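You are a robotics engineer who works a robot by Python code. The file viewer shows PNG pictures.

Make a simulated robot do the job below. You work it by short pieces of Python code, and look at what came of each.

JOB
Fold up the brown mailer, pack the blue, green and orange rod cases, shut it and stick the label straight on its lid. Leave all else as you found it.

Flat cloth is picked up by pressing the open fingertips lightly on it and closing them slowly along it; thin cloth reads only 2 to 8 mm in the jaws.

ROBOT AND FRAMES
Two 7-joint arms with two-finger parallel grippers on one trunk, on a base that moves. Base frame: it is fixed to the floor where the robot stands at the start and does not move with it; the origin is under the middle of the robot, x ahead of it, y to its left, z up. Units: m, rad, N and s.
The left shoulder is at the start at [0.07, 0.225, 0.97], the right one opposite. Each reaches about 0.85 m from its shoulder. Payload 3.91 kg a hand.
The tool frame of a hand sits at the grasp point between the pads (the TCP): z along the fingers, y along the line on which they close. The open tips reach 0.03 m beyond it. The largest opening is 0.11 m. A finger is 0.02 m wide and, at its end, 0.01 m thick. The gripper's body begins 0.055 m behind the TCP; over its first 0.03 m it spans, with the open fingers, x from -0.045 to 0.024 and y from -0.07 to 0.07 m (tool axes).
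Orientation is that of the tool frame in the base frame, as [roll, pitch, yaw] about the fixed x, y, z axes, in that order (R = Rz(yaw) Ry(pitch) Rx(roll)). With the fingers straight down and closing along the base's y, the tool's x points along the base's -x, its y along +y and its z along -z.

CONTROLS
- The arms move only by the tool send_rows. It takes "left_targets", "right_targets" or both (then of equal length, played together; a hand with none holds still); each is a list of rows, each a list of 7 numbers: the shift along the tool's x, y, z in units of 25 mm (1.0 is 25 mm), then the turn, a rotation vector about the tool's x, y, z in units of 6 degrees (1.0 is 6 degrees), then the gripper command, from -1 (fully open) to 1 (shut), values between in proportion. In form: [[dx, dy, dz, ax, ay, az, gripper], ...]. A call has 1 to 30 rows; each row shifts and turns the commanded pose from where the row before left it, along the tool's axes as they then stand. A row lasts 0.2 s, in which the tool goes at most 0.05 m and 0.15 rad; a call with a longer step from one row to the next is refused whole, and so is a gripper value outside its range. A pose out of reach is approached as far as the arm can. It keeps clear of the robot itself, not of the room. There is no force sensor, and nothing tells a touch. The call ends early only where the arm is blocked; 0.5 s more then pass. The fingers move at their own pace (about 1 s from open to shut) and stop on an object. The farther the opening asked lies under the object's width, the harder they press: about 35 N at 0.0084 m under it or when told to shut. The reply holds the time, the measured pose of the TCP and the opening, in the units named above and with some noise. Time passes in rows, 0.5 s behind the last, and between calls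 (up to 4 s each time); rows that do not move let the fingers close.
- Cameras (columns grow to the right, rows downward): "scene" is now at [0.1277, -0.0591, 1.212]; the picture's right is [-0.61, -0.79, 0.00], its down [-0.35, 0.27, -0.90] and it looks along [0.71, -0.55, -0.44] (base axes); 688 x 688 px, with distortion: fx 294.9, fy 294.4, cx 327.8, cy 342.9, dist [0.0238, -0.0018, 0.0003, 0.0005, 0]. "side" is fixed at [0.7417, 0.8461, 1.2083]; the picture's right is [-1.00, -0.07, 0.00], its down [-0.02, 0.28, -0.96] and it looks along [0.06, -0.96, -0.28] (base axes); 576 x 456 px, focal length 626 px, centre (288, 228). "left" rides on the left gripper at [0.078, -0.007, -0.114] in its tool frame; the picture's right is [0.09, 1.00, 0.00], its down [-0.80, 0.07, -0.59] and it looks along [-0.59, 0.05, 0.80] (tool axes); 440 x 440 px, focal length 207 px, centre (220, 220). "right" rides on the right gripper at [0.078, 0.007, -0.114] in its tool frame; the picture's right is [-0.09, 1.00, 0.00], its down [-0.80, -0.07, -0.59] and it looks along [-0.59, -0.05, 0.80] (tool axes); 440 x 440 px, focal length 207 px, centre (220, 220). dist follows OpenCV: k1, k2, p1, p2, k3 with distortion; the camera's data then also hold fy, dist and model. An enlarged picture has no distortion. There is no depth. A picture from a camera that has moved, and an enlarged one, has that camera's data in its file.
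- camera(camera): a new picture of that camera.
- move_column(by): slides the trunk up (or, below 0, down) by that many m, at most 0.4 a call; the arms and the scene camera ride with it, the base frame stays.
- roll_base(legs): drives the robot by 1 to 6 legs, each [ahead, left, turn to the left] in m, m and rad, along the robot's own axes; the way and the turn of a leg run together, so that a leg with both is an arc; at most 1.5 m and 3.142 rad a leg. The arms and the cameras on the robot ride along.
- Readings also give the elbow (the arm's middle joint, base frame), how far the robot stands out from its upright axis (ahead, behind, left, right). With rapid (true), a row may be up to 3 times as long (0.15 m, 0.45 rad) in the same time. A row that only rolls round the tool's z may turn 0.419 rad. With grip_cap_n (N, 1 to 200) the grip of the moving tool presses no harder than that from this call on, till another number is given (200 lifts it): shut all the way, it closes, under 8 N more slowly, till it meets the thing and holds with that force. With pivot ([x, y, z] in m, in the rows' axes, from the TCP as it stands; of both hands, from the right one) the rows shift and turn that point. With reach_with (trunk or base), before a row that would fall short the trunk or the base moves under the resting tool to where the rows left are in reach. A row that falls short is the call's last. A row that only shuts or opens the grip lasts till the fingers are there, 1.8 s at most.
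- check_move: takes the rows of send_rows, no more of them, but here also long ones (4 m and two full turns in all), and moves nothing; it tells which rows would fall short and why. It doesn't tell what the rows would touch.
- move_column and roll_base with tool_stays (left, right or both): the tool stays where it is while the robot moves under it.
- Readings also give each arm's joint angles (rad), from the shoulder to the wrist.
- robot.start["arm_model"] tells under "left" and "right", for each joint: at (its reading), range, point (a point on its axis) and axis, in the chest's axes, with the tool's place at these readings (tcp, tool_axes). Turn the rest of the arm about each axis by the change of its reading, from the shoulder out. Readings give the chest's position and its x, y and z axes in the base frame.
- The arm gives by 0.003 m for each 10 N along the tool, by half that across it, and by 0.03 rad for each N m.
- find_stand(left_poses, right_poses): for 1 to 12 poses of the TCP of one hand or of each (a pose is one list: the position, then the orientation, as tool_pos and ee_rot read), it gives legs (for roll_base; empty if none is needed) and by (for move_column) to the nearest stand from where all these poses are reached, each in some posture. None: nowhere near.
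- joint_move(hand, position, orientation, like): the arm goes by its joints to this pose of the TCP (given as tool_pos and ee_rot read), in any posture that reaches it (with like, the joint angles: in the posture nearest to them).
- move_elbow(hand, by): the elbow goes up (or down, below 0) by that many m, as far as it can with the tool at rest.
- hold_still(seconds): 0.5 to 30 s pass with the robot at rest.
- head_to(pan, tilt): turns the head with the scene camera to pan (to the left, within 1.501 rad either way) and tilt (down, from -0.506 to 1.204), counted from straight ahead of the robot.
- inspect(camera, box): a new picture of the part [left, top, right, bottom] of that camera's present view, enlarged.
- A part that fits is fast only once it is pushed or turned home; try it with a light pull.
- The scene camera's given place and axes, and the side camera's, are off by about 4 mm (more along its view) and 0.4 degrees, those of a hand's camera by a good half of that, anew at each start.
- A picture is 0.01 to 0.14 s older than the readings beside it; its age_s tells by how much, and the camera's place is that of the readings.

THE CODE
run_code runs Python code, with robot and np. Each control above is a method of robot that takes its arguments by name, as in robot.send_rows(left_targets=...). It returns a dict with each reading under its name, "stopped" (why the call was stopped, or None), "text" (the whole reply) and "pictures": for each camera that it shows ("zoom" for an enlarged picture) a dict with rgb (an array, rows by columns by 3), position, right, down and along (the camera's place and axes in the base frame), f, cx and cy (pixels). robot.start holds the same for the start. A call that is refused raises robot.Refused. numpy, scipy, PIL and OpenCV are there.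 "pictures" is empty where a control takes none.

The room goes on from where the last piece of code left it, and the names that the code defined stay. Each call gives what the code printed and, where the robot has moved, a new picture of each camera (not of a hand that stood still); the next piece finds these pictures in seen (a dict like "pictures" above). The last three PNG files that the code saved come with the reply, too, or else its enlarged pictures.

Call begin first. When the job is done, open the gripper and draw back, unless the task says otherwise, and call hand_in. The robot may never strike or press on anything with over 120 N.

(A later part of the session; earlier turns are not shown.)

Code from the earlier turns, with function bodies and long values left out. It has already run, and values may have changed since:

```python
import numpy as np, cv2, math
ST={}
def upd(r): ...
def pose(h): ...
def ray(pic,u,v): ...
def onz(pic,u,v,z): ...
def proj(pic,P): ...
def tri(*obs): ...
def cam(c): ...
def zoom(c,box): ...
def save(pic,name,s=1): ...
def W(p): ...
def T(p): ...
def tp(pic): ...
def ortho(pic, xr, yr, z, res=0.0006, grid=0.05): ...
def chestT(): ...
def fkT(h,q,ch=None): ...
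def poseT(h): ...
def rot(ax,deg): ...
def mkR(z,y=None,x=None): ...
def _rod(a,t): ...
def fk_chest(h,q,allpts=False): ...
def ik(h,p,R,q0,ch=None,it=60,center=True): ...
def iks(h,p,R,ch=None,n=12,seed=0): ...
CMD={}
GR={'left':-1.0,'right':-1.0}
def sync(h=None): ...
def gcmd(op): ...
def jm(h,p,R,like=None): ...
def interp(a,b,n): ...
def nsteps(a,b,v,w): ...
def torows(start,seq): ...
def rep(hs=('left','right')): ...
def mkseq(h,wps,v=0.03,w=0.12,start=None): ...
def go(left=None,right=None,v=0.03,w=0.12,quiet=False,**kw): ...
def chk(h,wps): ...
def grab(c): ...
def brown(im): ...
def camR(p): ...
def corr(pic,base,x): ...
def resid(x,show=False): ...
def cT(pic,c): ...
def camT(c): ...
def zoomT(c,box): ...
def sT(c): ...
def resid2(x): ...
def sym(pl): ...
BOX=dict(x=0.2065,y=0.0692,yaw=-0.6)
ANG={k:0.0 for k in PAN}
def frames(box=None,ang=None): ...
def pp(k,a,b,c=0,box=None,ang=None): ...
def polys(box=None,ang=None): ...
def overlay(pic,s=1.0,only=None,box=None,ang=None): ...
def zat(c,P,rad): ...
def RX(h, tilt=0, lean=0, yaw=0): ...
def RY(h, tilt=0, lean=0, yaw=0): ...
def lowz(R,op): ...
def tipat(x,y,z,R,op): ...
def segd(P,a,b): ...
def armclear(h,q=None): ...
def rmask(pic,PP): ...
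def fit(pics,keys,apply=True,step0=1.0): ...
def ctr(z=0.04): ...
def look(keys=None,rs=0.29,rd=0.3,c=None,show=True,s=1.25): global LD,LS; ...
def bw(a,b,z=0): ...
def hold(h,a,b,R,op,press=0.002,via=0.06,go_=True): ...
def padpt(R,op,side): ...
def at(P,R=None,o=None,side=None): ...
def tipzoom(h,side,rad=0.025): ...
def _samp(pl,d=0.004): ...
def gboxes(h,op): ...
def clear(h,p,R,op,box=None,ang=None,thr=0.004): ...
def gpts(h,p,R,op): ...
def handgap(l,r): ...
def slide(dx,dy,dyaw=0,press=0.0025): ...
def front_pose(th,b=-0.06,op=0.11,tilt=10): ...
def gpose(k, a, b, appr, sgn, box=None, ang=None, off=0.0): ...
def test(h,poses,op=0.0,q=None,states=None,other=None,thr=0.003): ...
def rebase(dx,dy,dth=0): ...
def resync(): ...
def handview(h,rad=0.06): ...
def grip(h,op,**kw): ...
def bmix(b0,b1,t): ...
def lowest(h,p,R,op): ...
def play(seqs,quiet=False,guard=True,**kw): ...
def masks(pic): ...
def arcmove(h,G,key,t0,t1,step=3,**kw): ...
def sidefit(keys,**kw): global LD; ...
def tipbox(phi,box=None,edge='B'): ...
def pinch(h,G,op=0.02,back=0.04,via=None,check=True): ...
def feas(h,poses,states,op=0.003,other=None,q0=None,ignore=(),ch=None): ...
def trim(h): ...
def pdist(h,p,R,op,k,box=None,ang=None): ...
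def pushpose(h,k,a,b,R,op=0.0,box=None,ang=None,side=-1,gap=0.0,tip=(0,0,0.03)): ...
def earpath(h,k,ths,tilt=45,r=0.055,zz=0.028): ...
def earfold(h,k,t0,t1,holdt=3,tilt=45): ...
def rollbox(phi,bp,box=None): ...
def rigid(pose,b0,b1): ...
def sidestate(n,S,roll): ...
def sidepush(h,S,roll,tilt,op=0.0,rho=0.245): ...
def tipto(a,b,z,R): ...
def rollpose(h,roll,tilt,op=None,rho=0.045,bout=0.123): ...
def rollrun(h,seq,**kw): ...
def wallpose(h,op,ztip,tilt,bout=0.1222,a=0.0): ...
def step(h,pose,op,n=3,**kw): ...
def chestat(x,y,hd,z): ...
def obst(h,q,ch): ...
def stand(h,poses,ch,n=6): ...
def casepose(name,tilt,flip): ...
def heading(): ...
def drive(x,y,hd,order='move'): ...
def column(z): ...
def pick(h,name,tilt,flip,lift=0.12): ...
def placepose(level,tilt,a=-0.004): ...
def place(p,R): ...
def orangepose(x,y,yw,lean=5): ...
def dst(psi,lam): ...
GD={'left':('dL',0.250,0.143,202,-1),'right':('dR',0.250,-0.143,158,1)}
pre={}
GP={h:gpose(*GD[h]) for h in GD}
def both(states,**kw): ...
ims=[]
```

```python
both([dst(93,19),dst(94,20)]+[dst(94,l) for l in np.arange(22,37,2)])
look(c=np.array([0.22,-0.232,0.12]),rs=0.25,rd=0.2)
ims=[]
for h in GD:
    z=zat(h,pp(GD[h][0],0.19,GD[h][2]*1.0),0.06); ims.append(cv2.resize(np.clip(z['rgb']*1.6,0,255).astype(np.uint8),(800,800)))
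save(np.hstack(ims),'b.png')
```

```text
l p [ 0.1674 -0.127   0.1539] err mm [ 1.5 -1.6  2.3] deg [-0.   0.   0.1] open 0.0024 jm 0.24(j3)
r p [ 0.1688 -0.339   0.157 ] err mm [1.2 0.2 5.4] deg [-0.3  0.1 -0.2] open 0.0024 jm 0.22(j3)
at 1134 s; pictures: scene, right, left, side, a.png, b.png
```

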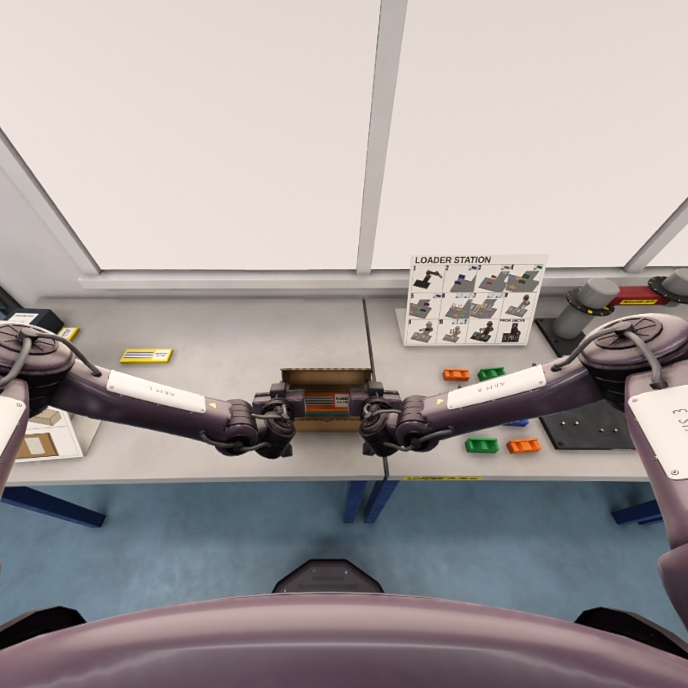

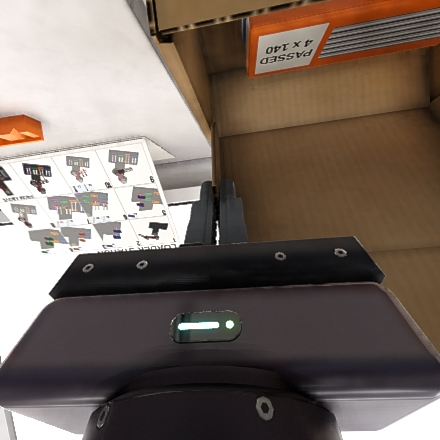

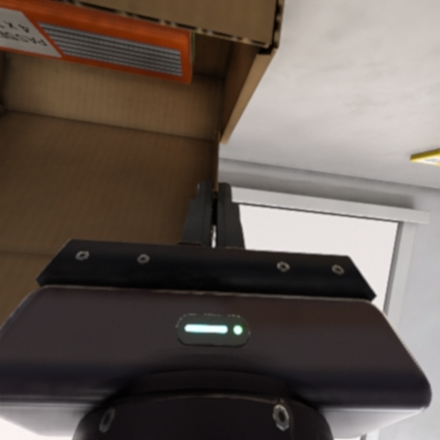

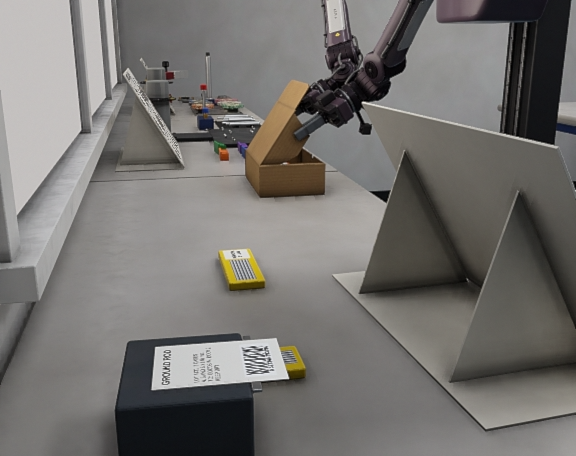

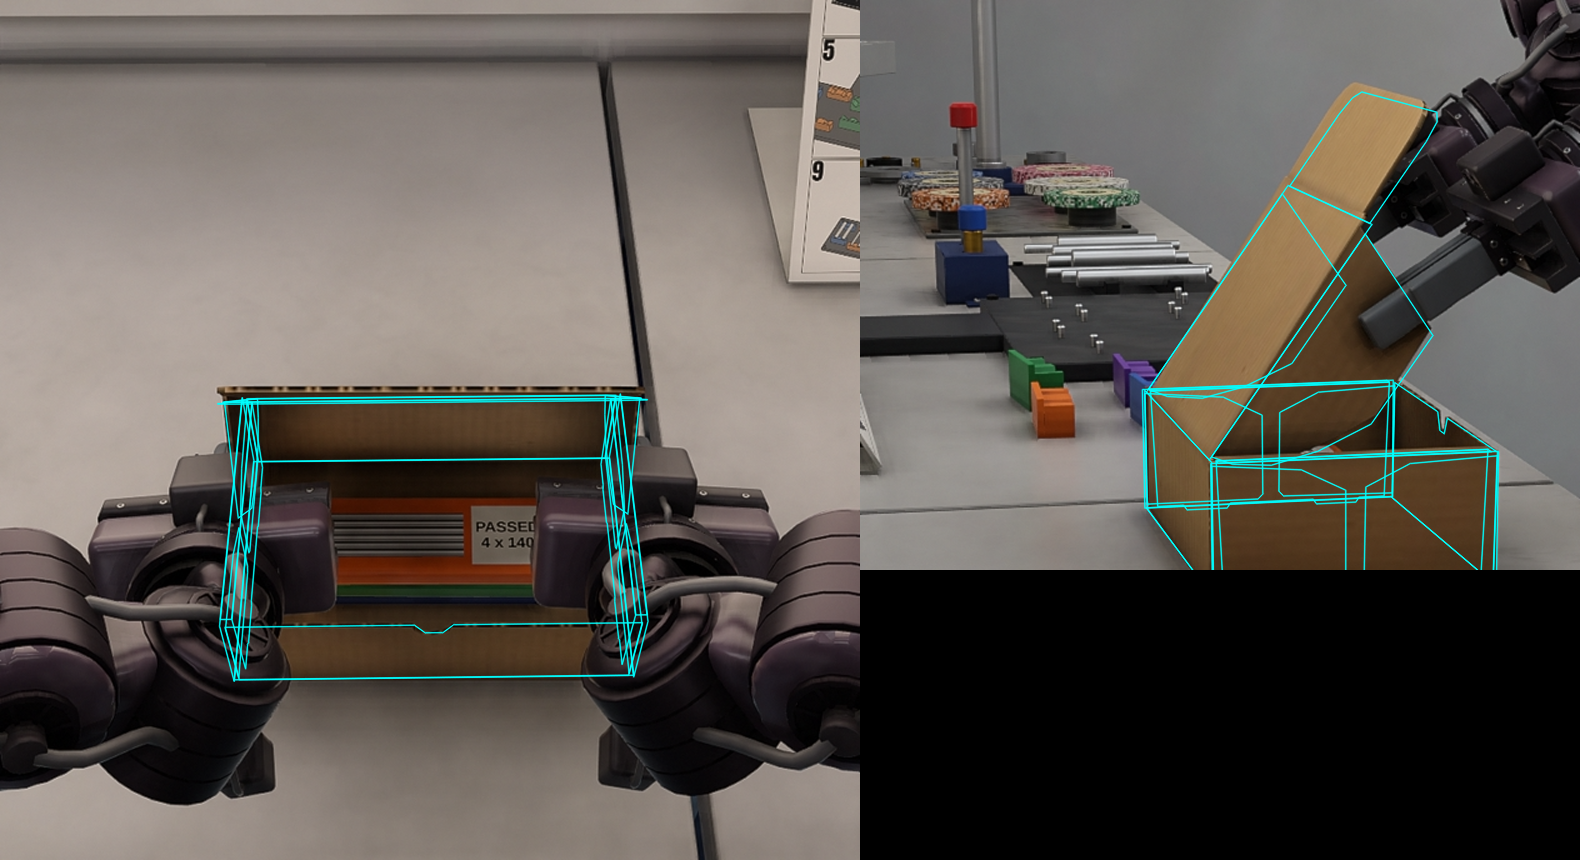

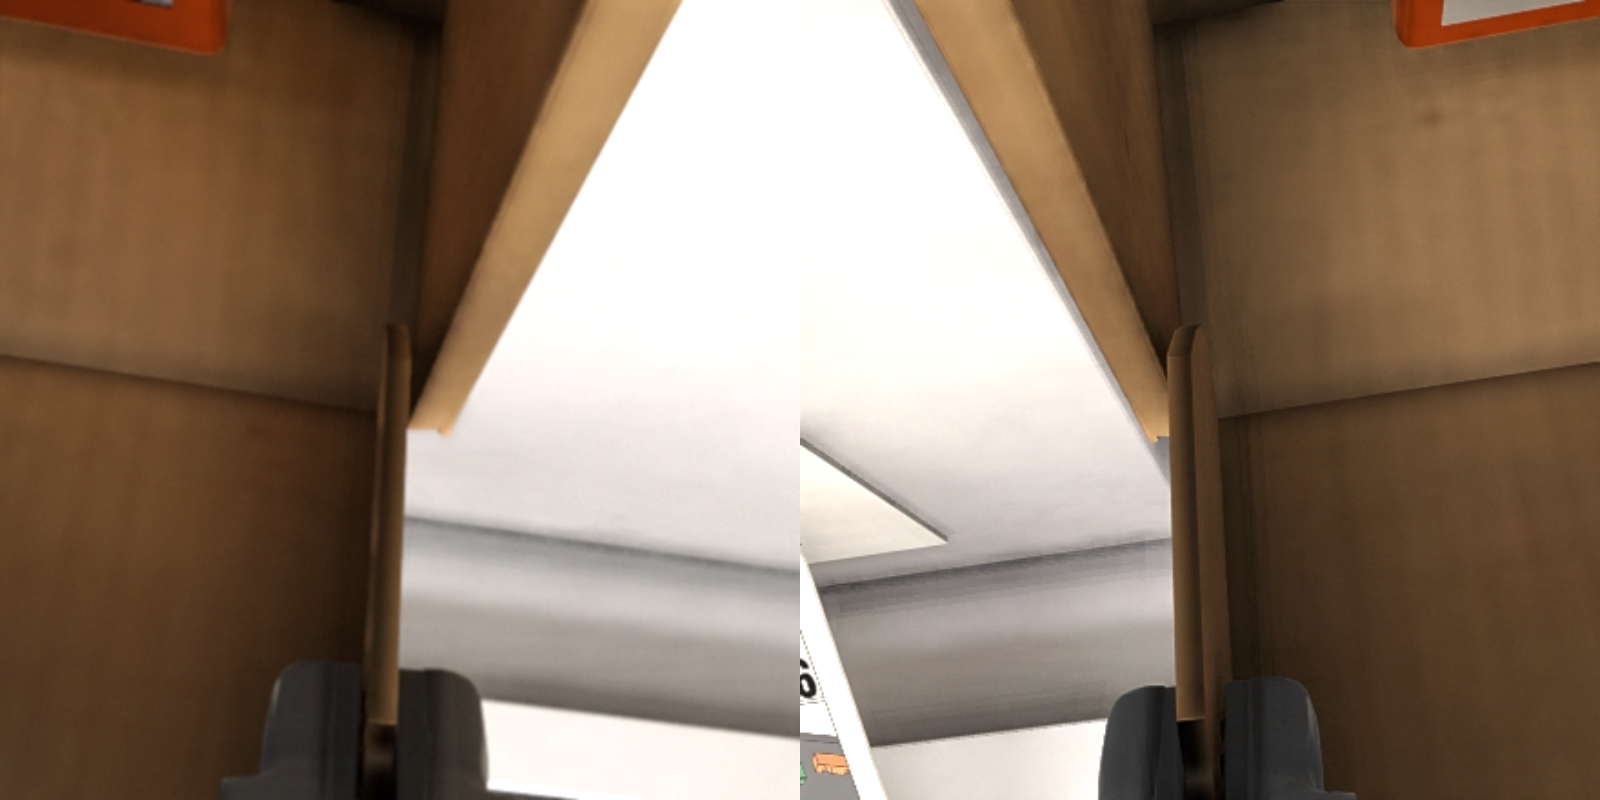

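```python
upd(robot.hold_still(seconds=0.8)); rep()
print(np.round(ST['left_joint angles'],2),np.round(ST['right_joint angles'],2),T(ST['chest position']))
for h in GD:
    S=[dst(94,l) for l in (40,44,48,52,55)]
    test(h,[gpose(*GD[h],box=b,ang=a) for b,a in S],op=0.003,states=S,thr=0.01)
z=zat('side',np.array([0.22,-0.2,0.09]),0.1); save(z,'a.png',2)
```

```text
l p [ 0.1672 -0.1271  0.1537] err mm [ 1.4 -1.7  2.1] deg [-0.1 -0.1  0.1] open 0.0024 jm 0.24(j3)
r p [ 0.1687 -0.339   0.1569] err mm [1.1 0.2 5.3] deg [-0.2 -0.1 -0.1] open 0.0024 jm 0.22(j3)
[ 1.37  0.51 -2.33  1.77  0.1  -1.19  2.2 ] [ 1.4   0.48 -2.35  1.76  0.05 -1.18  2.25] [-0.3588 -0.2336  0.5742]
0 p[ 0.161 -0.125  0.144] e0.000 m0.58(j5) {'tip+:dL': 0.4, 'fing+:dL': 0.4, 'tip-:dL': 0.4, 'fing-:dL': 0.4}
1 p[ 0.156 -0.125  0.135] e0.000 m0.56(j5) {'tip+:dL': 0.4, 'fing+:dL': 0.4, 'tip-:dL': 0.4, 'fing-:dL': 0.4}
2 p[ 0.152 -0.126  0.127] e0.000 m0.61(j5) {'tip+:dL': 0.4, 'fing+:dL': 0.4, 'tip-:dL': 0.4, 'fing-:dL': 0.4}
3 p[ 0.149 -0.126  0.118] e0.000 m0.63(j5) {'tip+:dL': 0.4, 'fing+:dL': 0.4, 'tip-:dL': 0.4, 'fing-:dL': 0.4}
4 p[ 0.147 -0.126  0.111] e0.000 m0.64(j5) {'tip+:dL': 0.4, 'fing+:dL': 0.4, 'tip-:dL': 0.4, 'fing-:dL': 0.4}
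0 p[ 0.162 -0.339  0.144] e0.000 m0.62(j5) {'tip+:dR': 0.4, 'fing+:dR': 0.4, 'tip-:dR': 0.4, 'fing-:dR': 0.4}
1 p[ 0.158 -0.339  0.135] e0.000 m0.60(j5) {'tip+:dR': 0.4, 'fing+:dR': 0.4, 'tip-:dR': 0.4, 'fing-:dR': 0.4}
2 p[ 0.154 -0.339  0.127] e0.000 m0.63(j5) {'tip+:dR': 0.4, 'fing+:dR': 0.4, 'tip-:dR': 0.4, 'fing-:dR': 0.4}
3 p[ 0.151 -0.339  0.118] e0.000 m0.65(j5) {'tip+:dR': 0.4, 'fing+:dR': 0.4, 'tip-:dR': 0.4, 'fing-:dR': 0.4}
4 p[ 0.148 -0.339  0.111] e0.000 m0.66(j5) {'tip+:dR': 0.4, 'fing+:dR': 0.4, 'tip-:dR': 0.4, 'fing-:dR': 0.4}
at 1134 s; pictures: scene, side, a.png
```

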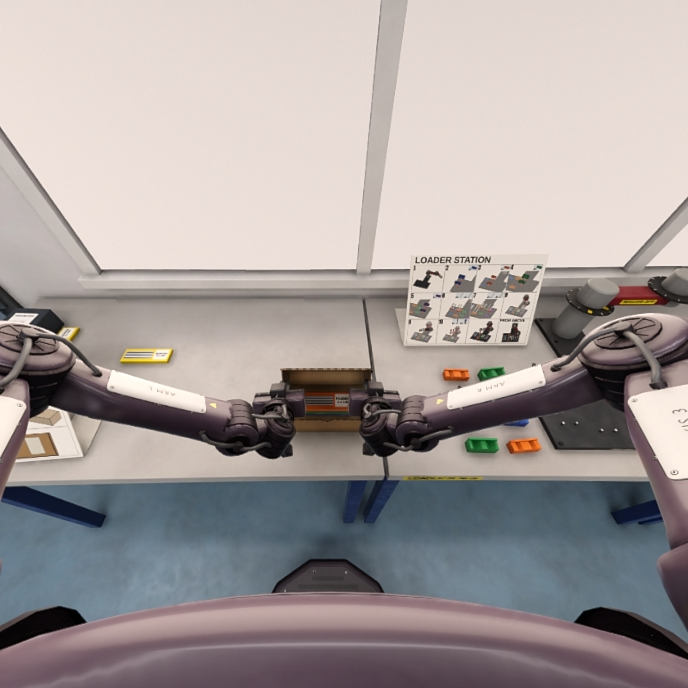

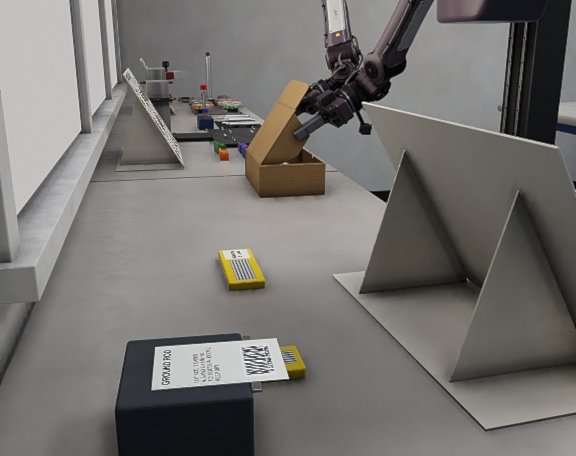

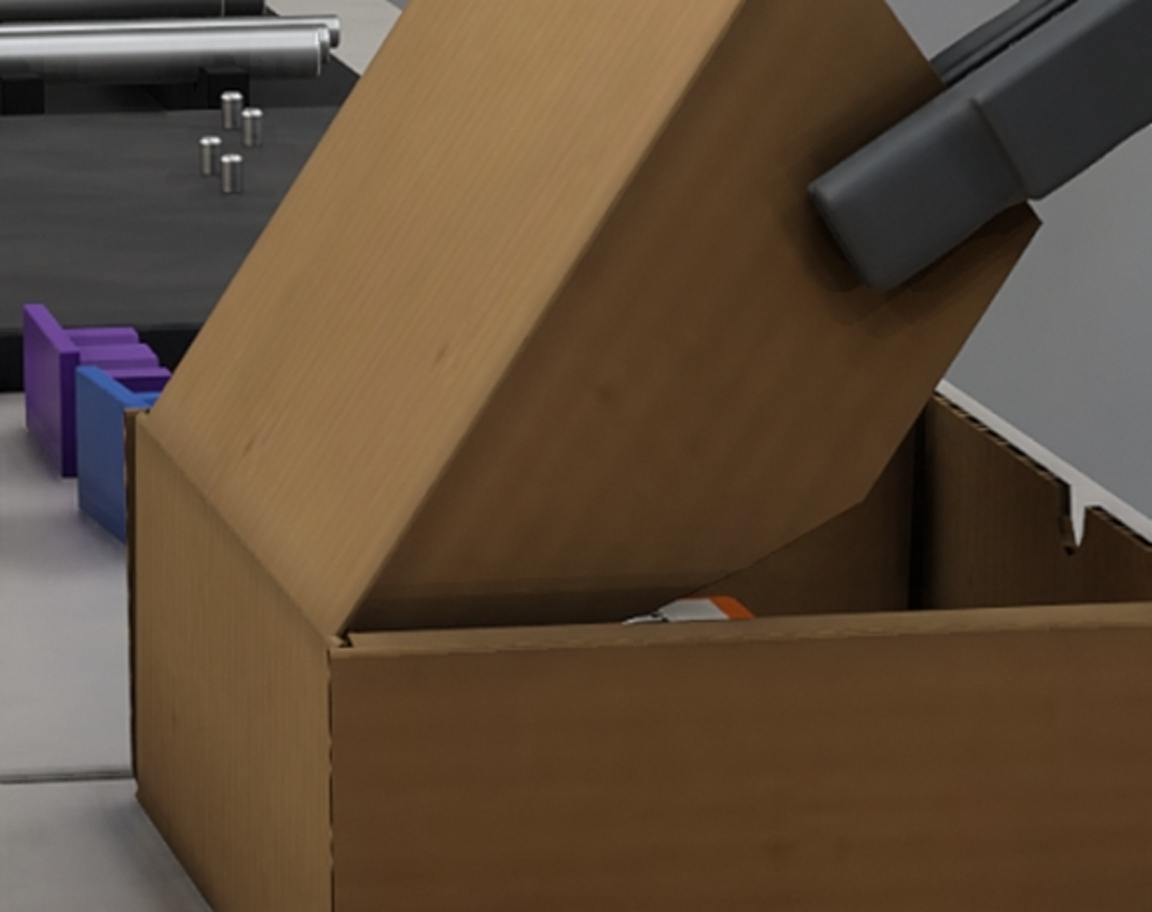

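```python
OFF={h:np.zeros(3) for h in GD}
def both(states,corr=True,**kw):
    if corr:
        for h in GD: OFF[h]=CMD[h][0]-poseT(h)[0]
    seq={}
    for h in GD:
        seq[h]=[]
        for b,a in states:
            p,R=gpose(*GD[h],box=b,ang=a); seq[h].append((p+OFF[h],R,GR[h]))
    r=play(seq,**kw); ANG.update(states[-1][1])
    for h in GD: print('  true err',h,((poseT(h)[0]-gpose(*GD[h])[0])*1000).round(1))
    return r
both([dst(94,l) for l in (36,37.5,39,41,43)])
print(np.round(ST['left_joint angles'],2),np.round(ST['right_joint angles'],2))
ims=[]
for h in GD:
    z=zat(h,pp(GD[h][0],0.20,GD[h][2]*1.1),0.05); ims.append(cv2.resize(np.clip(z['rgb']*1.6,0,255).astype(np.uint8),(800,800)))
save(np.hstack(ims),'b.png')
```

```text
l p [ 0.1561 -0.1251  0.138 ] err mm [ 0.2 -1.2  2.7] deg [-0.2 -0.2  0.1] open 0.0024 jm -0.02(j3)
r p [ 0.1579 -0.3382  0.1384] err mm [0.1 1.4 6.3] deg [-0.2 -0.4 -0. ] open 0.0024 jm -0.02(j3)
  true err left [-1.2  0.4  0.5]
  true err right [-1.   1.1  0.9]
[ 1.37  0.34 -2.58  1.68  0.48 -1.3   2.12] [ 1.37  0.32 -2.58  1.67  0.47 -1.28  2.12]
at 1136 s; pictures: scene, right, left, side, b.png
```

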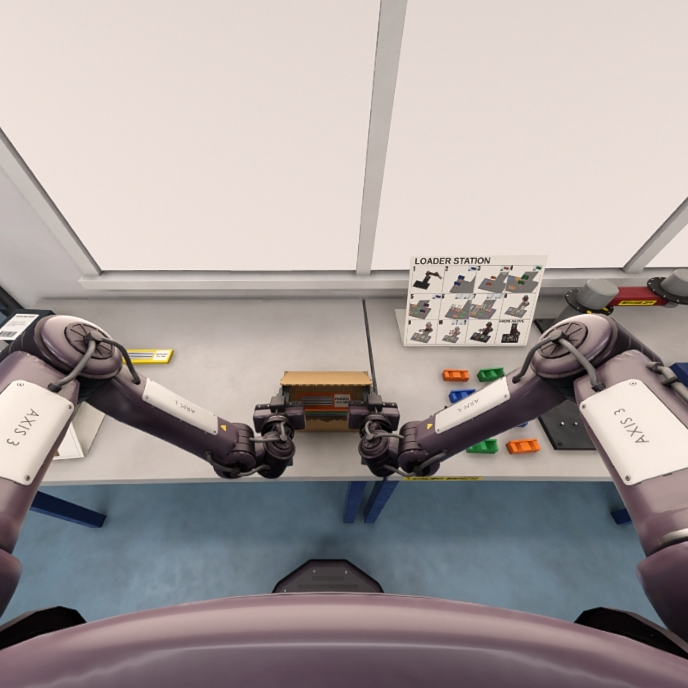

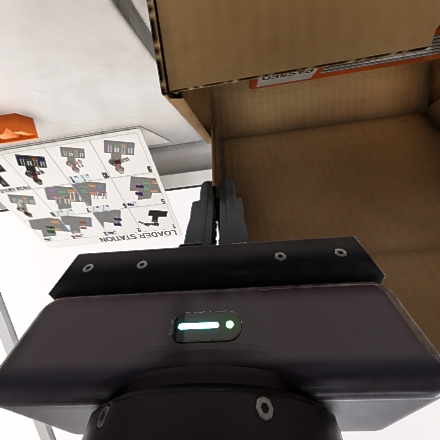

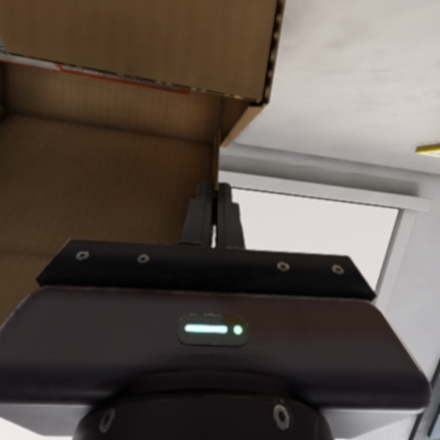

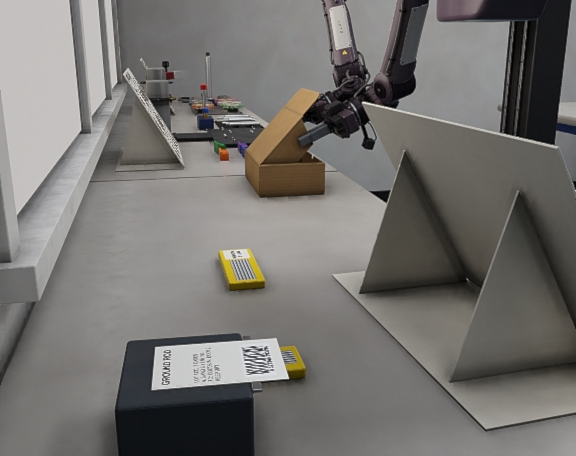

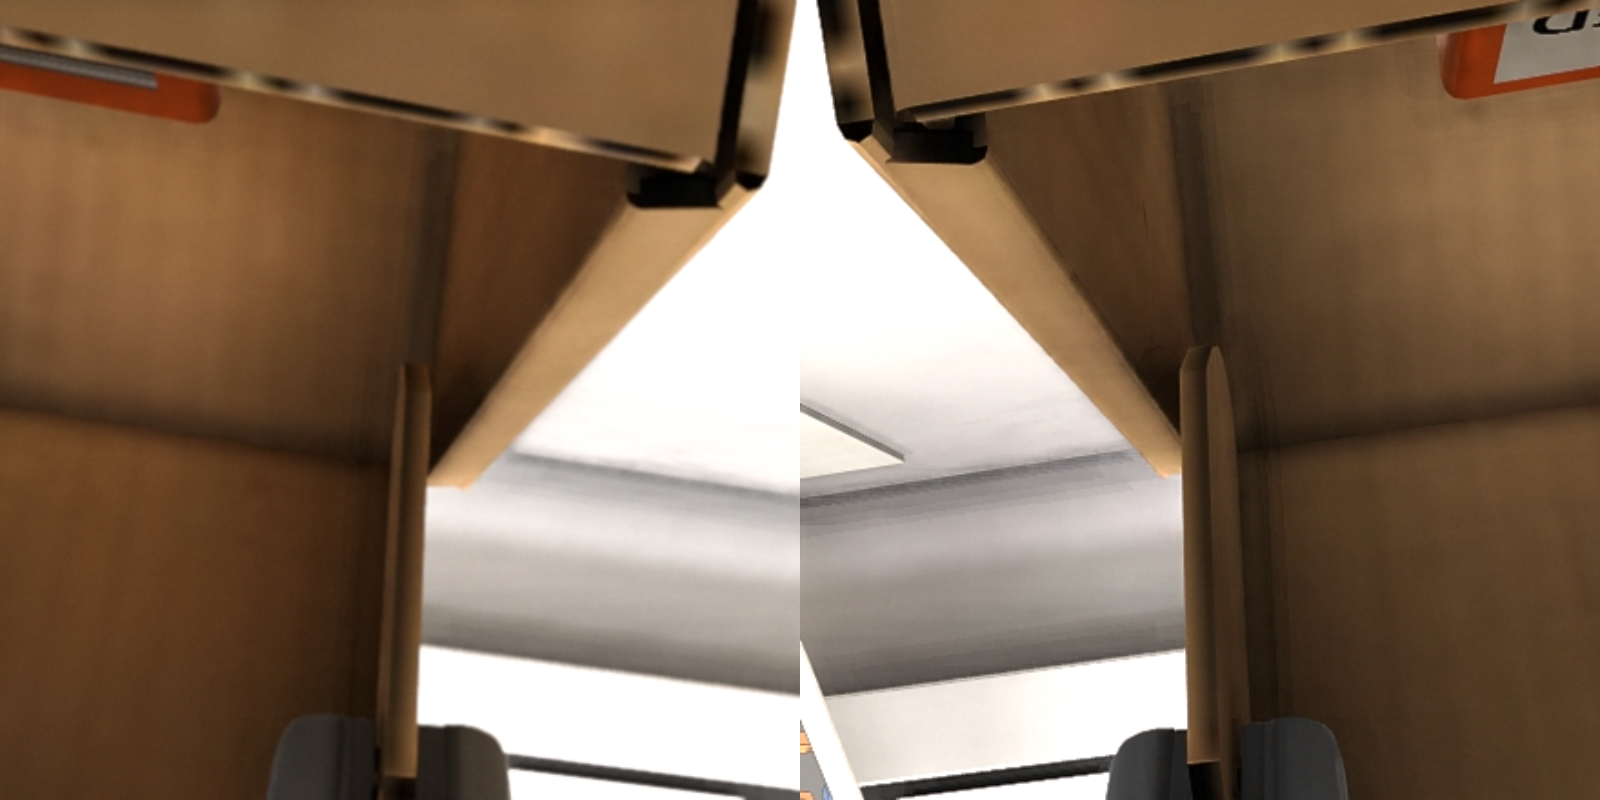

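```python
for h in GD:
    s=[(*gpose(*GD[h],ang=dst(94,l)[1]),GR[h]) for l in (45,47,49,51,53,55)]
    s=[(p+OFF[h],R,g) for p,R,g in s]
    print(robot.check_move(**{h+'_targets':torows(CMD[h],s)})['text'])
print({k:v for k,v in ST.items() if 'elbow' in k})
for h in GD:
    q,e,m,pts=ik(h,*poseT(h),ST[h+'_joint angles']); print(q.round(2),m,pts[3],fkT(h,ST[h+'_joint angles'])[2][3])
```

```text
every row is in reach
every row is in reach
{'left_elbow': [0.5726, -0.4591, 1.3647], 'right_elbow': [0.742, -1.057, 1.3655]}
[ 0.44  0.57 -1.47  1.61  0.96 -0.75  0.79] 0.5039995157647705 [-0.176   0.1355  0.3399] [-0.0138  0.0794  0.5028]
[ 0.45  0.55 -1.48  1.59  0.94 -0.74  0.8 ] 0.5296922741803067 [-0.1773 -0.6006  0.3404] [-0.0158 -0.544   0.5045]
at 1136 s; pictures: scene, side
```

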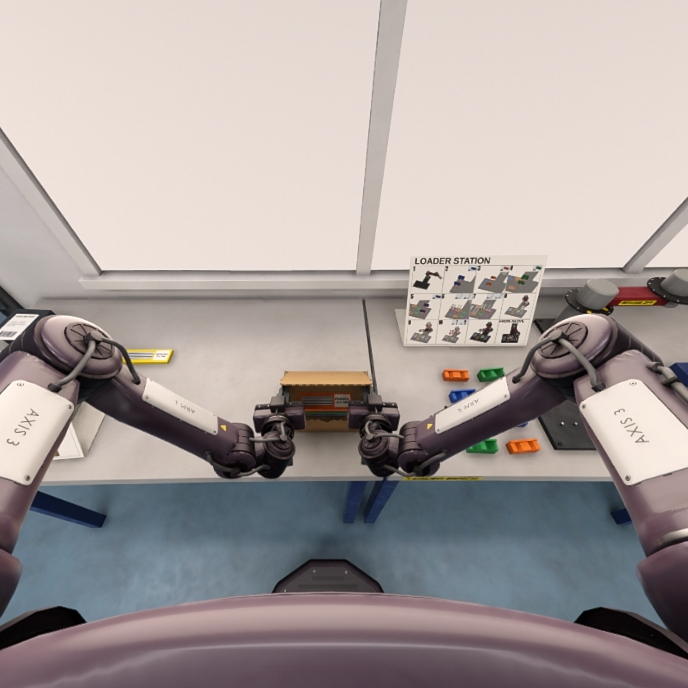

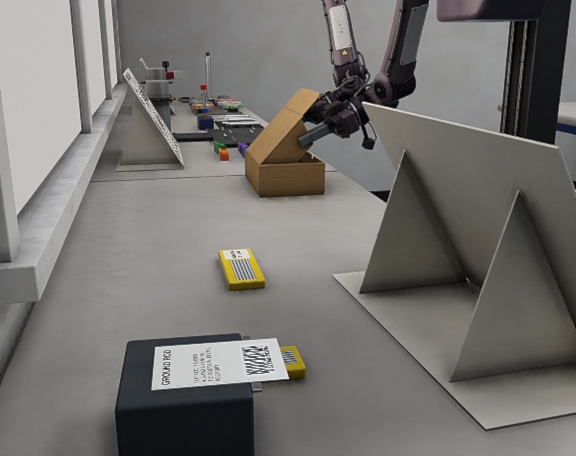

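```python
both([dst(p,l) for p,l in ((94,45),(94,47),(93,49),(92,51),(91,53),(90,55))])
print(np.round(ST['left_joint angles'],2),np.round(ST['right_joint angles'],2))
look(c=np.array([0.20,-0.232,0.12]),rs=0.25,rd=0.22)
```

```text
l p [ 0.1463 -0.1218  0.1105] err mm [-0.1 -0.6  2. ] deg [-0.1 -0.2 -0. ] open 0.0024 jm -0.00(j3)
r p [ 0.1501 -0.3413  0.11  ] err mm [1.8 2.6 5.1] deg [-0.2 -0.4  0.5] open 0.0024 jm -0.01(j3)
  true err left [-0.3  0.6 -0.7]
  true err right [ 1.7  1.2 -1.2]
[ 0.99  0.27 -2.57  1.31  1.4  -1.17  1.28] [ 1.    0.26 -2.57  1.3   1.35 -1.14  1.32]
at 1137 s; pictures: scene, right, left, side, a.png
```

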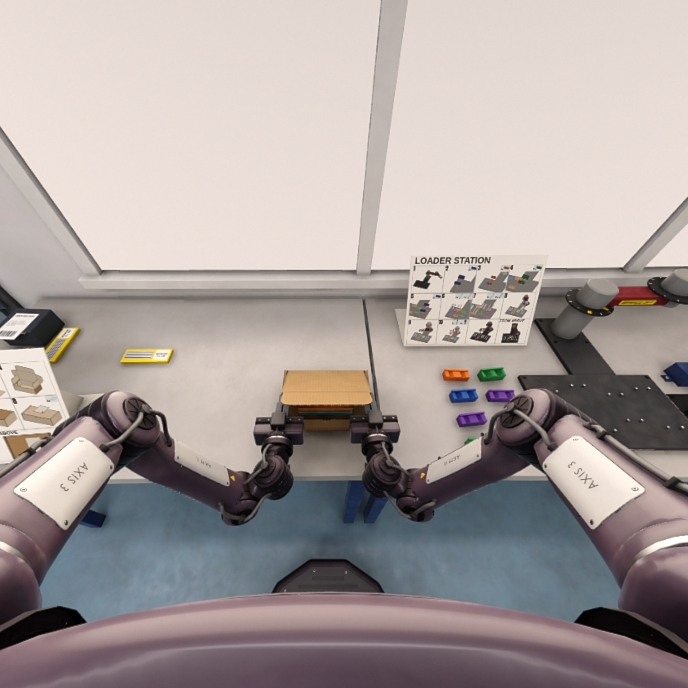

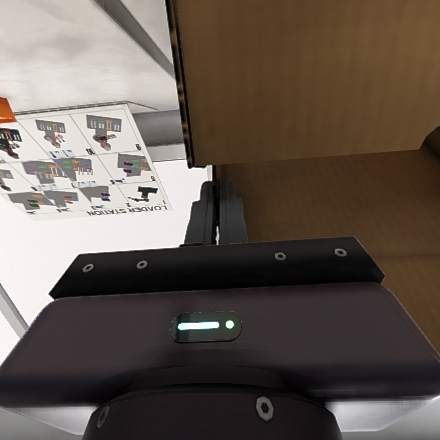

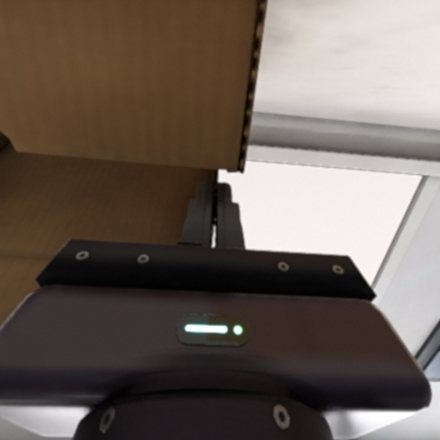

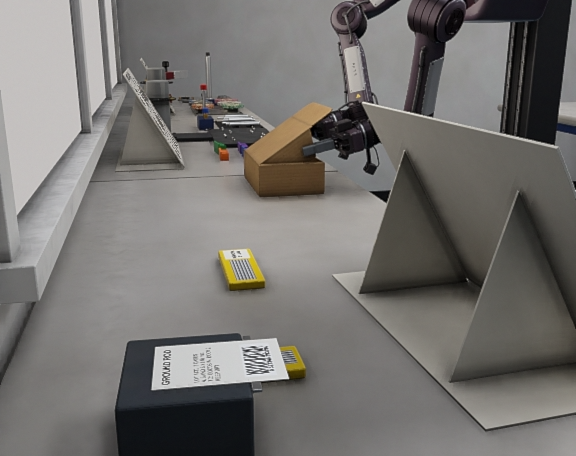

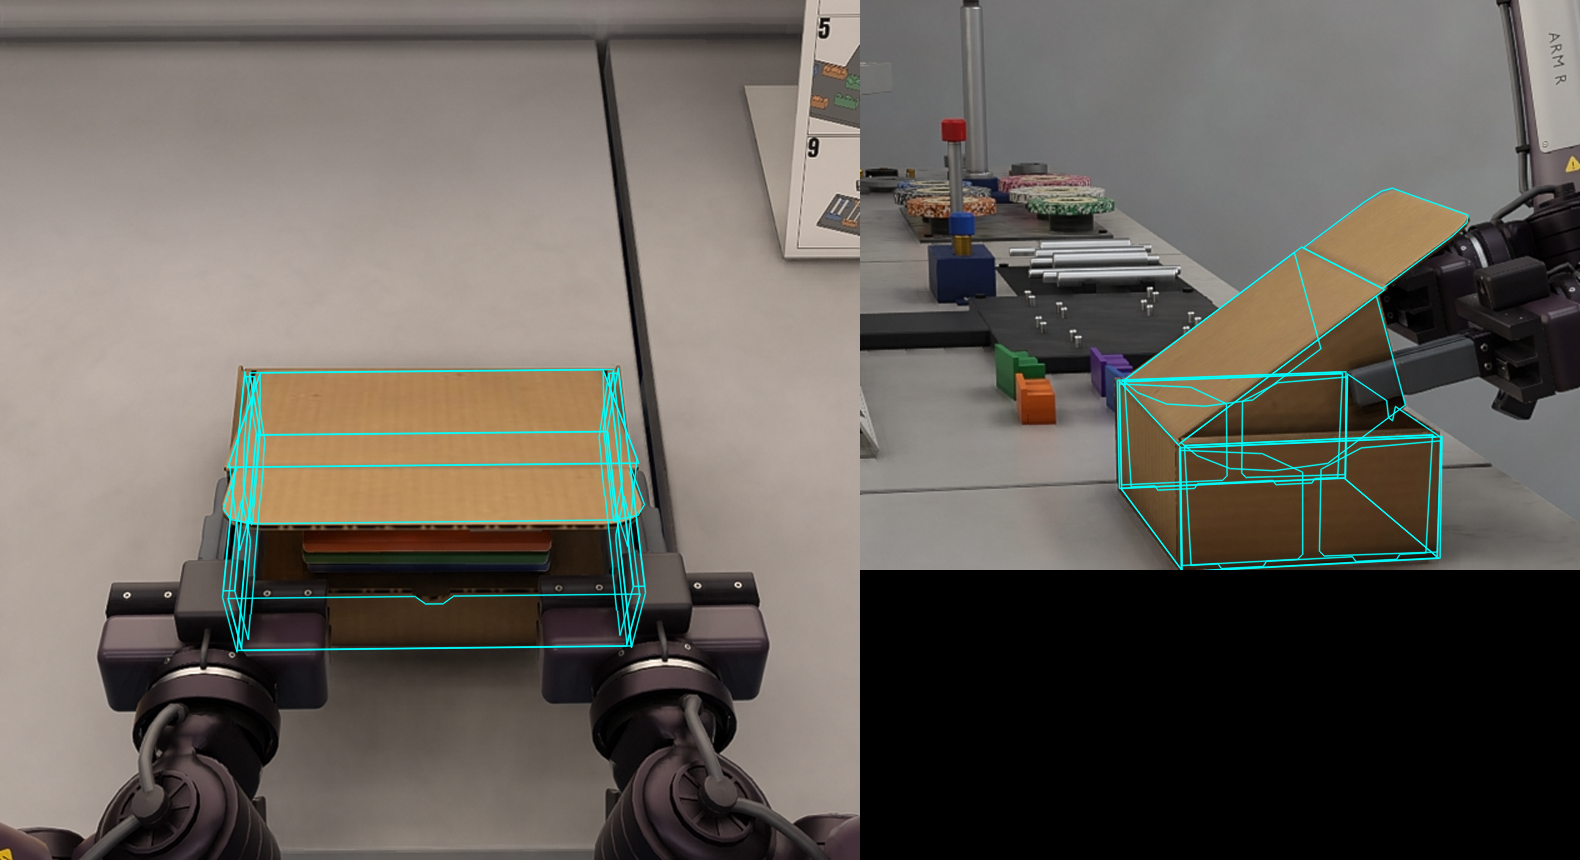

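```python
def tst(tau,lam): return (dict(BOX),dict(ANG,tuck=tau,lid=lam))
pathT=[(0,55),(0,50),(20,48),(40,48),(60,48),(80,48),(100,48)]
ST_=[tst(*s) for s in pathT]
for appr in (90,100,110):
  for sgn in (1,-1):
    G=('tuck',0.353,-0.083,appr,sgn)
    P=[gpose(*G,box=b,ang=a) for b,a in ST_]
    print('appr',appr,'sgn',sgn,'camdir end',P[-1][1][:,0].round(2))
    for cx,cy,hd,cz in ((-0.36,-0.232,0,0.574),(-0.36,-0.232,0,0.45),(-0.36,-0.4,0,0.5)):
        ch=chestat(cx,cy,hd,cz)
        print('   ',cx,cy,hd,cz,feas('right',P,ST_,ch=ch,ignore=('tip:tuck','fing:tuck')),feas.q[-1].round(1))
```

```text
appr 90 sgn 1 camdir end [0.53 0.   0.85]
    -0.36 -0.232 0 0.574 ('m0.65 e0.000', array([ 0.7,  0.7, -1.2,  1.1, -0.7,  1.1, -0.7]), {'tip+:dR': 0.5, 'fing+:dR': -1.1}, None, None) [ 0.8  0.5 -1.6  0.8  0.1  1.4 -1.7]
    -0.36 -0.232 0 0.45 ('m0.88 e0.000', array([ 0.9,  1. , -1.4,  1.6, -0.2,  1. , -0.1]), {'tip+:dR': 0.5, 'fing+:dR': -1.1}, None, None) [ 0.9  0.9 -1.5  1.3 -0.1  1.1 -1.7]
    -0.36 -0.4 0 0.5 ('m0.87 e0.000', array([ 0.9,  0.6, -1.5,  1.5, -0.1,  0.8, -0.1]), {'tip+:dR': 0.5, 'fing+:dR': -1.1}, None, None) [ 0.9  0.5 -1.6  1.1 -0.   0.9 -1.7]
appr 90 sgn -1 camdir end [-0.53 -0.   -0.85]
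    -0.36 -0.232 0 0.574 ('m0.38 e0.000', array([ 0.6,  0.7, -1. ,  1. , -1. ,  1.1,  2.2]), {'tip-:dR': 0.5, 'fing-:dR': -1.1}, None, None) [ 0.8  0.5 -1.5  0.7 -0.4  1.4  1. ]
    -0.36 -0.232 0 0.45 ('m0.33 e0.000', array([ 0.5,  0.8, -0.6,  1.5, -1.1,  0.8,  2.5]), {'tip-:dR': 0.5, 'fing-:dR': -1.1}, None, None) [ 0.7  0.8 -1.2  1.3 -0.6  1.1  1. ]
    -0.36 -0.4 0 0.5 ('m0.37 e0.000', array([ 0.5,  0.4, -0.6,  1.3, -1.1,  0.5,  2.4]), {'tip-:dR': 0.5, 'fing-:dR': -1.1}, None, None) [ 0.7  0.4 -1.2  1.1 -0.6  0.9  1. ]
appr 100 sgn 1 camdir end [ 0.52 -0.17  0.84]
    -0.36 -0.232 0 0.574 ('m0.56 e0.000', array([ 0.4,  0.8, -0.8,  1.3, -0.7,  0.8, -0.7]), {'tip+:dR': 1.1, 'fing+:dR': -1.9}, None, None) [ 0.6  0.5 -1.4  0.7  0.1  1.5 -1.7]
    -0.36 -0.232 0 0.45 ('m0.77 e0.000', array([ 0.5,  1. , -0.8,  1.7, -0.5,  0.7, -0.2]), {'tip+:dR': 1.1, 'fing+:dR': -1.9}, None, None) [ 0.7  0.8 -1.3  1.3 -0.1  1.2 -1.7]
    -0.36 -0.4 0 0.5 ('m0.83 e0.000', array([ 0.8,  0.7, -1.4,  1.6, -0.1,  0.5, -0.1]), {'tip+:dR': 1.1, 'fing+:dR': -1.9}, None, None) [ 0.7  0.4 -1.5  1.1  0.1  1.  -1.7]
appr 100 sgn -1 camdir end [-0.52  0.17 -0.84]
    -0.36 -0.232 0 0.574 ('m0.39 e0.000', array([ 0.3,  0.7, -0.6,  1.3, -1. ,  0.7,  2.3]), {'tip-:dR': 1.1, 'fing-:dR': -1.9, 'cam:table': -7.8}, None, None) [ 0.7  0.5 -1.3  0.6 -0.3  1.5  1. ]
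    -0.36 -0.232 0 0.45 ('m0.28 e0.000', array([ 0.2,  0.7, -0.3,  1.7, -1.1,  0.6,  2.6]), {'tip-:dR': 1.1, 'fing-:dR': -1.9, 'cam:table': -7.8}, None, None) [ 0.6  0.8 -0.9  1.2 -0.6  1.1  1. ]
    -0.36 -0.4 0 0.5 ('m0.38 e0.000', array([ 0.3,  0.3, -0.4,  1.5, -1. ,  0.2,  2.4]), {'tip-:dR': 1.1, 'fing-:dR': -1.9, 'cam:table': -7.8}, None, None) [ 0.6  0.4 -1.   1.  -0.6  0.9  0.9]
appr 110 sgn 1 camdir end [ 0.5  -0.34  0.8 ]
    -0.36 -0.232 0 0.574 ('m0.44 e0.000', array([ 0.2,  0.8, -0.6,  1.5, -0.7,  0.5, -0.6]), {'tip+:dR': 1.8, 'fing+:dR': -1.8, 'wrist2:table': -26.2}, None, None) [ 0.5  0.4 -1.2  0.5  0.1  1.6 -1.8]
    -0.36 -0.232 0 0.45 ('m0.63 e0.000', array([ 0.2,  0.9, -0.4,  1.9, -0.7,  0.5, -0.3]), {'tip+:dR': 1.8, 'fing+:dR': -1.8, 'wrist2:table': -26.2}, None, None) [ 0.5  0.8 -1.1  1.3 -0.1  1.2 -1.8]
    -0.36 -0.4 0 0.5 ('m0.75 e0.000', array([ 0.4,  0.6, -0.9,  1.8, -0.5,  0.2, -0.4]), {'tip+:dR': 1.8, 'fing+:dR': -1.8, 'wrist2:table': -26.2}, None, None) [ 0.6  0.4 -1.3  1.   0.2  1.  -1.7]
appr 110 sgn -1 camdir end [-0.5   0.34 -0.8 ]
    -0.36 -0.232 0 0.574 ('m0.40 e0.000', array([ 0.1,  0.6, -0.3,  1.5, -1. ,  0.4,  2.3]), {'tip-:dR': 1.8, 'fing-:dR': -1.8, 'wrist2:table': -26.2, 'cam:table': -29.1}, None, None) [ 0.6  0.4 -1.2  0.5 -0.2  1.6  1.1]
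    -0.36 -0.232 0 0.45 ('m0.20 e0.000', array([ 0.1,  0.7, -0.1,  1.8, -1.1,  0.3,  2.7]), {'tip-:dR': 1.8, 'fing-:dR': -1.8, 'wrist2:table': -26.2, 'cam:table': -29.1}, None, None) [ 0.4  0.7 -0.8  1.2 -0.6  1.2  0.9]
    -0.36 -0.4 0 0.5 ('m0.39 e0.000', array([ 0.1,  0.2, -0.3,  1.7, -1. , -0.1,  2.4]), {'tip-:dR': 1.8, 'fing-:dR': -1.8, 'wrist2:table': -26.2, 'cam:table': -29.1}, None, None) [ 0.5  0.3 -0.9  1.  -0.5  1.   0.8]
at 1137 s; pictures: none, as the robot has not moved
```

```python
GT=('tuck',0.355,-0.086,90,1)
grip('right',0.018)
p,R=CMD['right']
go(right=(p-0.08*R[:,2],R),v=0.015)
pg,Rg=gpose(*GT)
w1=(CMD['right'][0]+[-0.02,-0.10,0.05],R)
w2=(pg-0.07*Rg[:,2],Rg,0.024)
test('right',interp(CMD['right'],w1,2)+interp(w1,w2[:2],6),op=0.024,thr=0.015)
chk('right',[w1,w2])
```

```text
r p [ 0.1496 -0.3443  0.1073] err mm [ 1.3 -0.4  2.4] deg [-0.1  0.2  0.1] open 0.0185 jm -0.00(j3)
r p [ 0.0698 -0.3433  0.1243] err mm [-0.6  1.2  1.4] deg [-0.1  0.2  0.1] open 0.0185 jm -0.01(j5)
0 p[ 0.06  -0.395  0.148] e0.000 m0.53(j5) {}
1 p[ 0.05  -0.445  0.173] e0.000 m0.56(j5) {}
2 p[ 0.06  -0.44   0.176] e0.000 m0.65(j5) {}
3 p[ 0.071 -0.436  0.179] e0.000 m0.76(j5) {}
4 p[ 0.081 -0.432  0.182] e0.000 m0.91(j5) {}
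5 p[ 0.091 -0.427  0.185] e0.000 m1.07(j4) {}
6 p[ 0.101 -0.423  0.189] e0.000 m0.86(j6) {}
7 p[ 0.111 -0.419  0.192] e0.000 m0.68(j6) {}
every row is in reach
at 1141 s; pictures: scene, right, side
```

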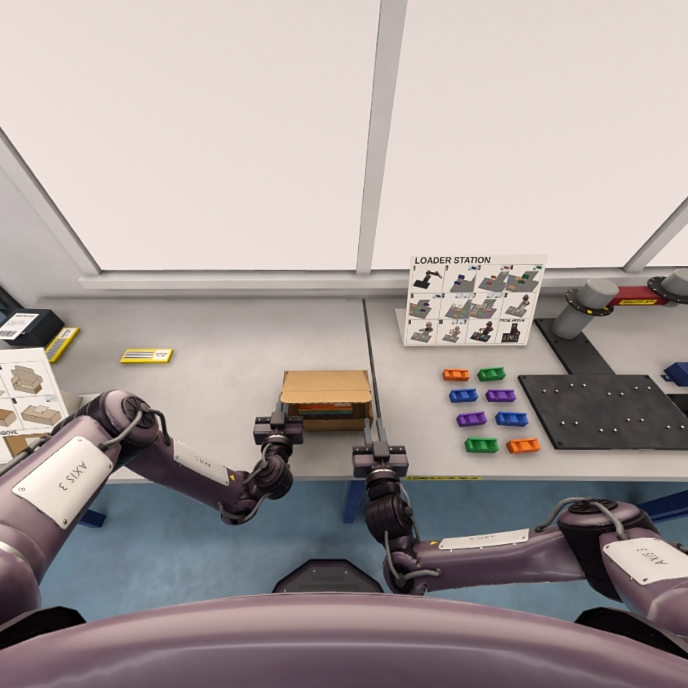

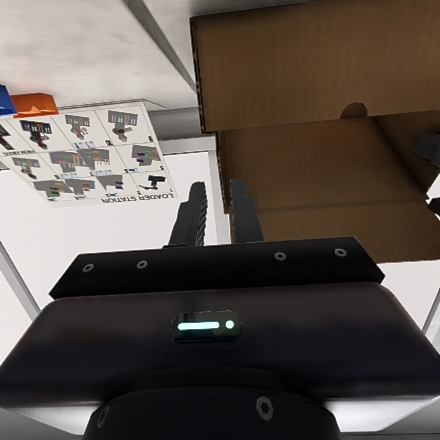

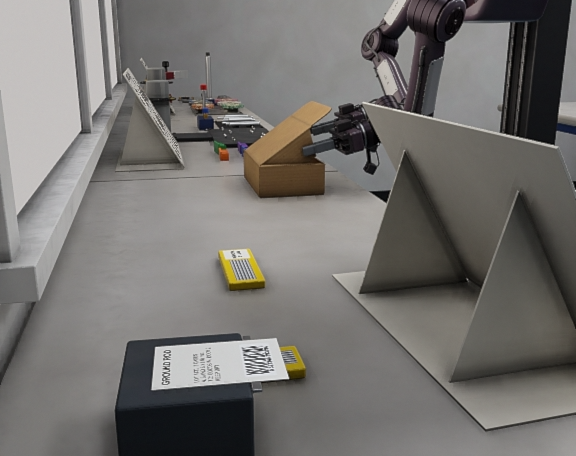

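```python
go(right=[w1,w2],v=0.025,w=0.1)
print(np.round(ST['right_joint angles'],2))
trim('right'); rep()
look(c=np.array([0.20,-0.232,0.12]),rs=0.25,rd=0.22)
z=zat('right',pp('tuck',0.33,-0.09),0.11); save(overlay(z,800/z['rgb'].shape[1]),'b.png')
```

```text
r p [ 0.1113 -0.4181  0.1941] err mm [0.1 0.7 2.4] deg [ 0.1  0.  -0.2] open 0.0235 jm 0.65(j5)
[ 0.89  0.82 -1.88  1.04  0.82  1.28  0.49]
l p [ 0.1461 -0.1229  0.111 ] err mm [-0.3 -1.7  2.5] deg [-0.   0.1  0. ] open 0.0024 jm -0.01(j3)
r p [ 0.1104 -0.4178  0.1908] err mm [-0.8  1.  -0.9] deg [ 0.1  0.  -0.2] open 0.0235 jm 0.65(j5)
at 1147 s; pictures: scene, right, side, a.png, b.png
```

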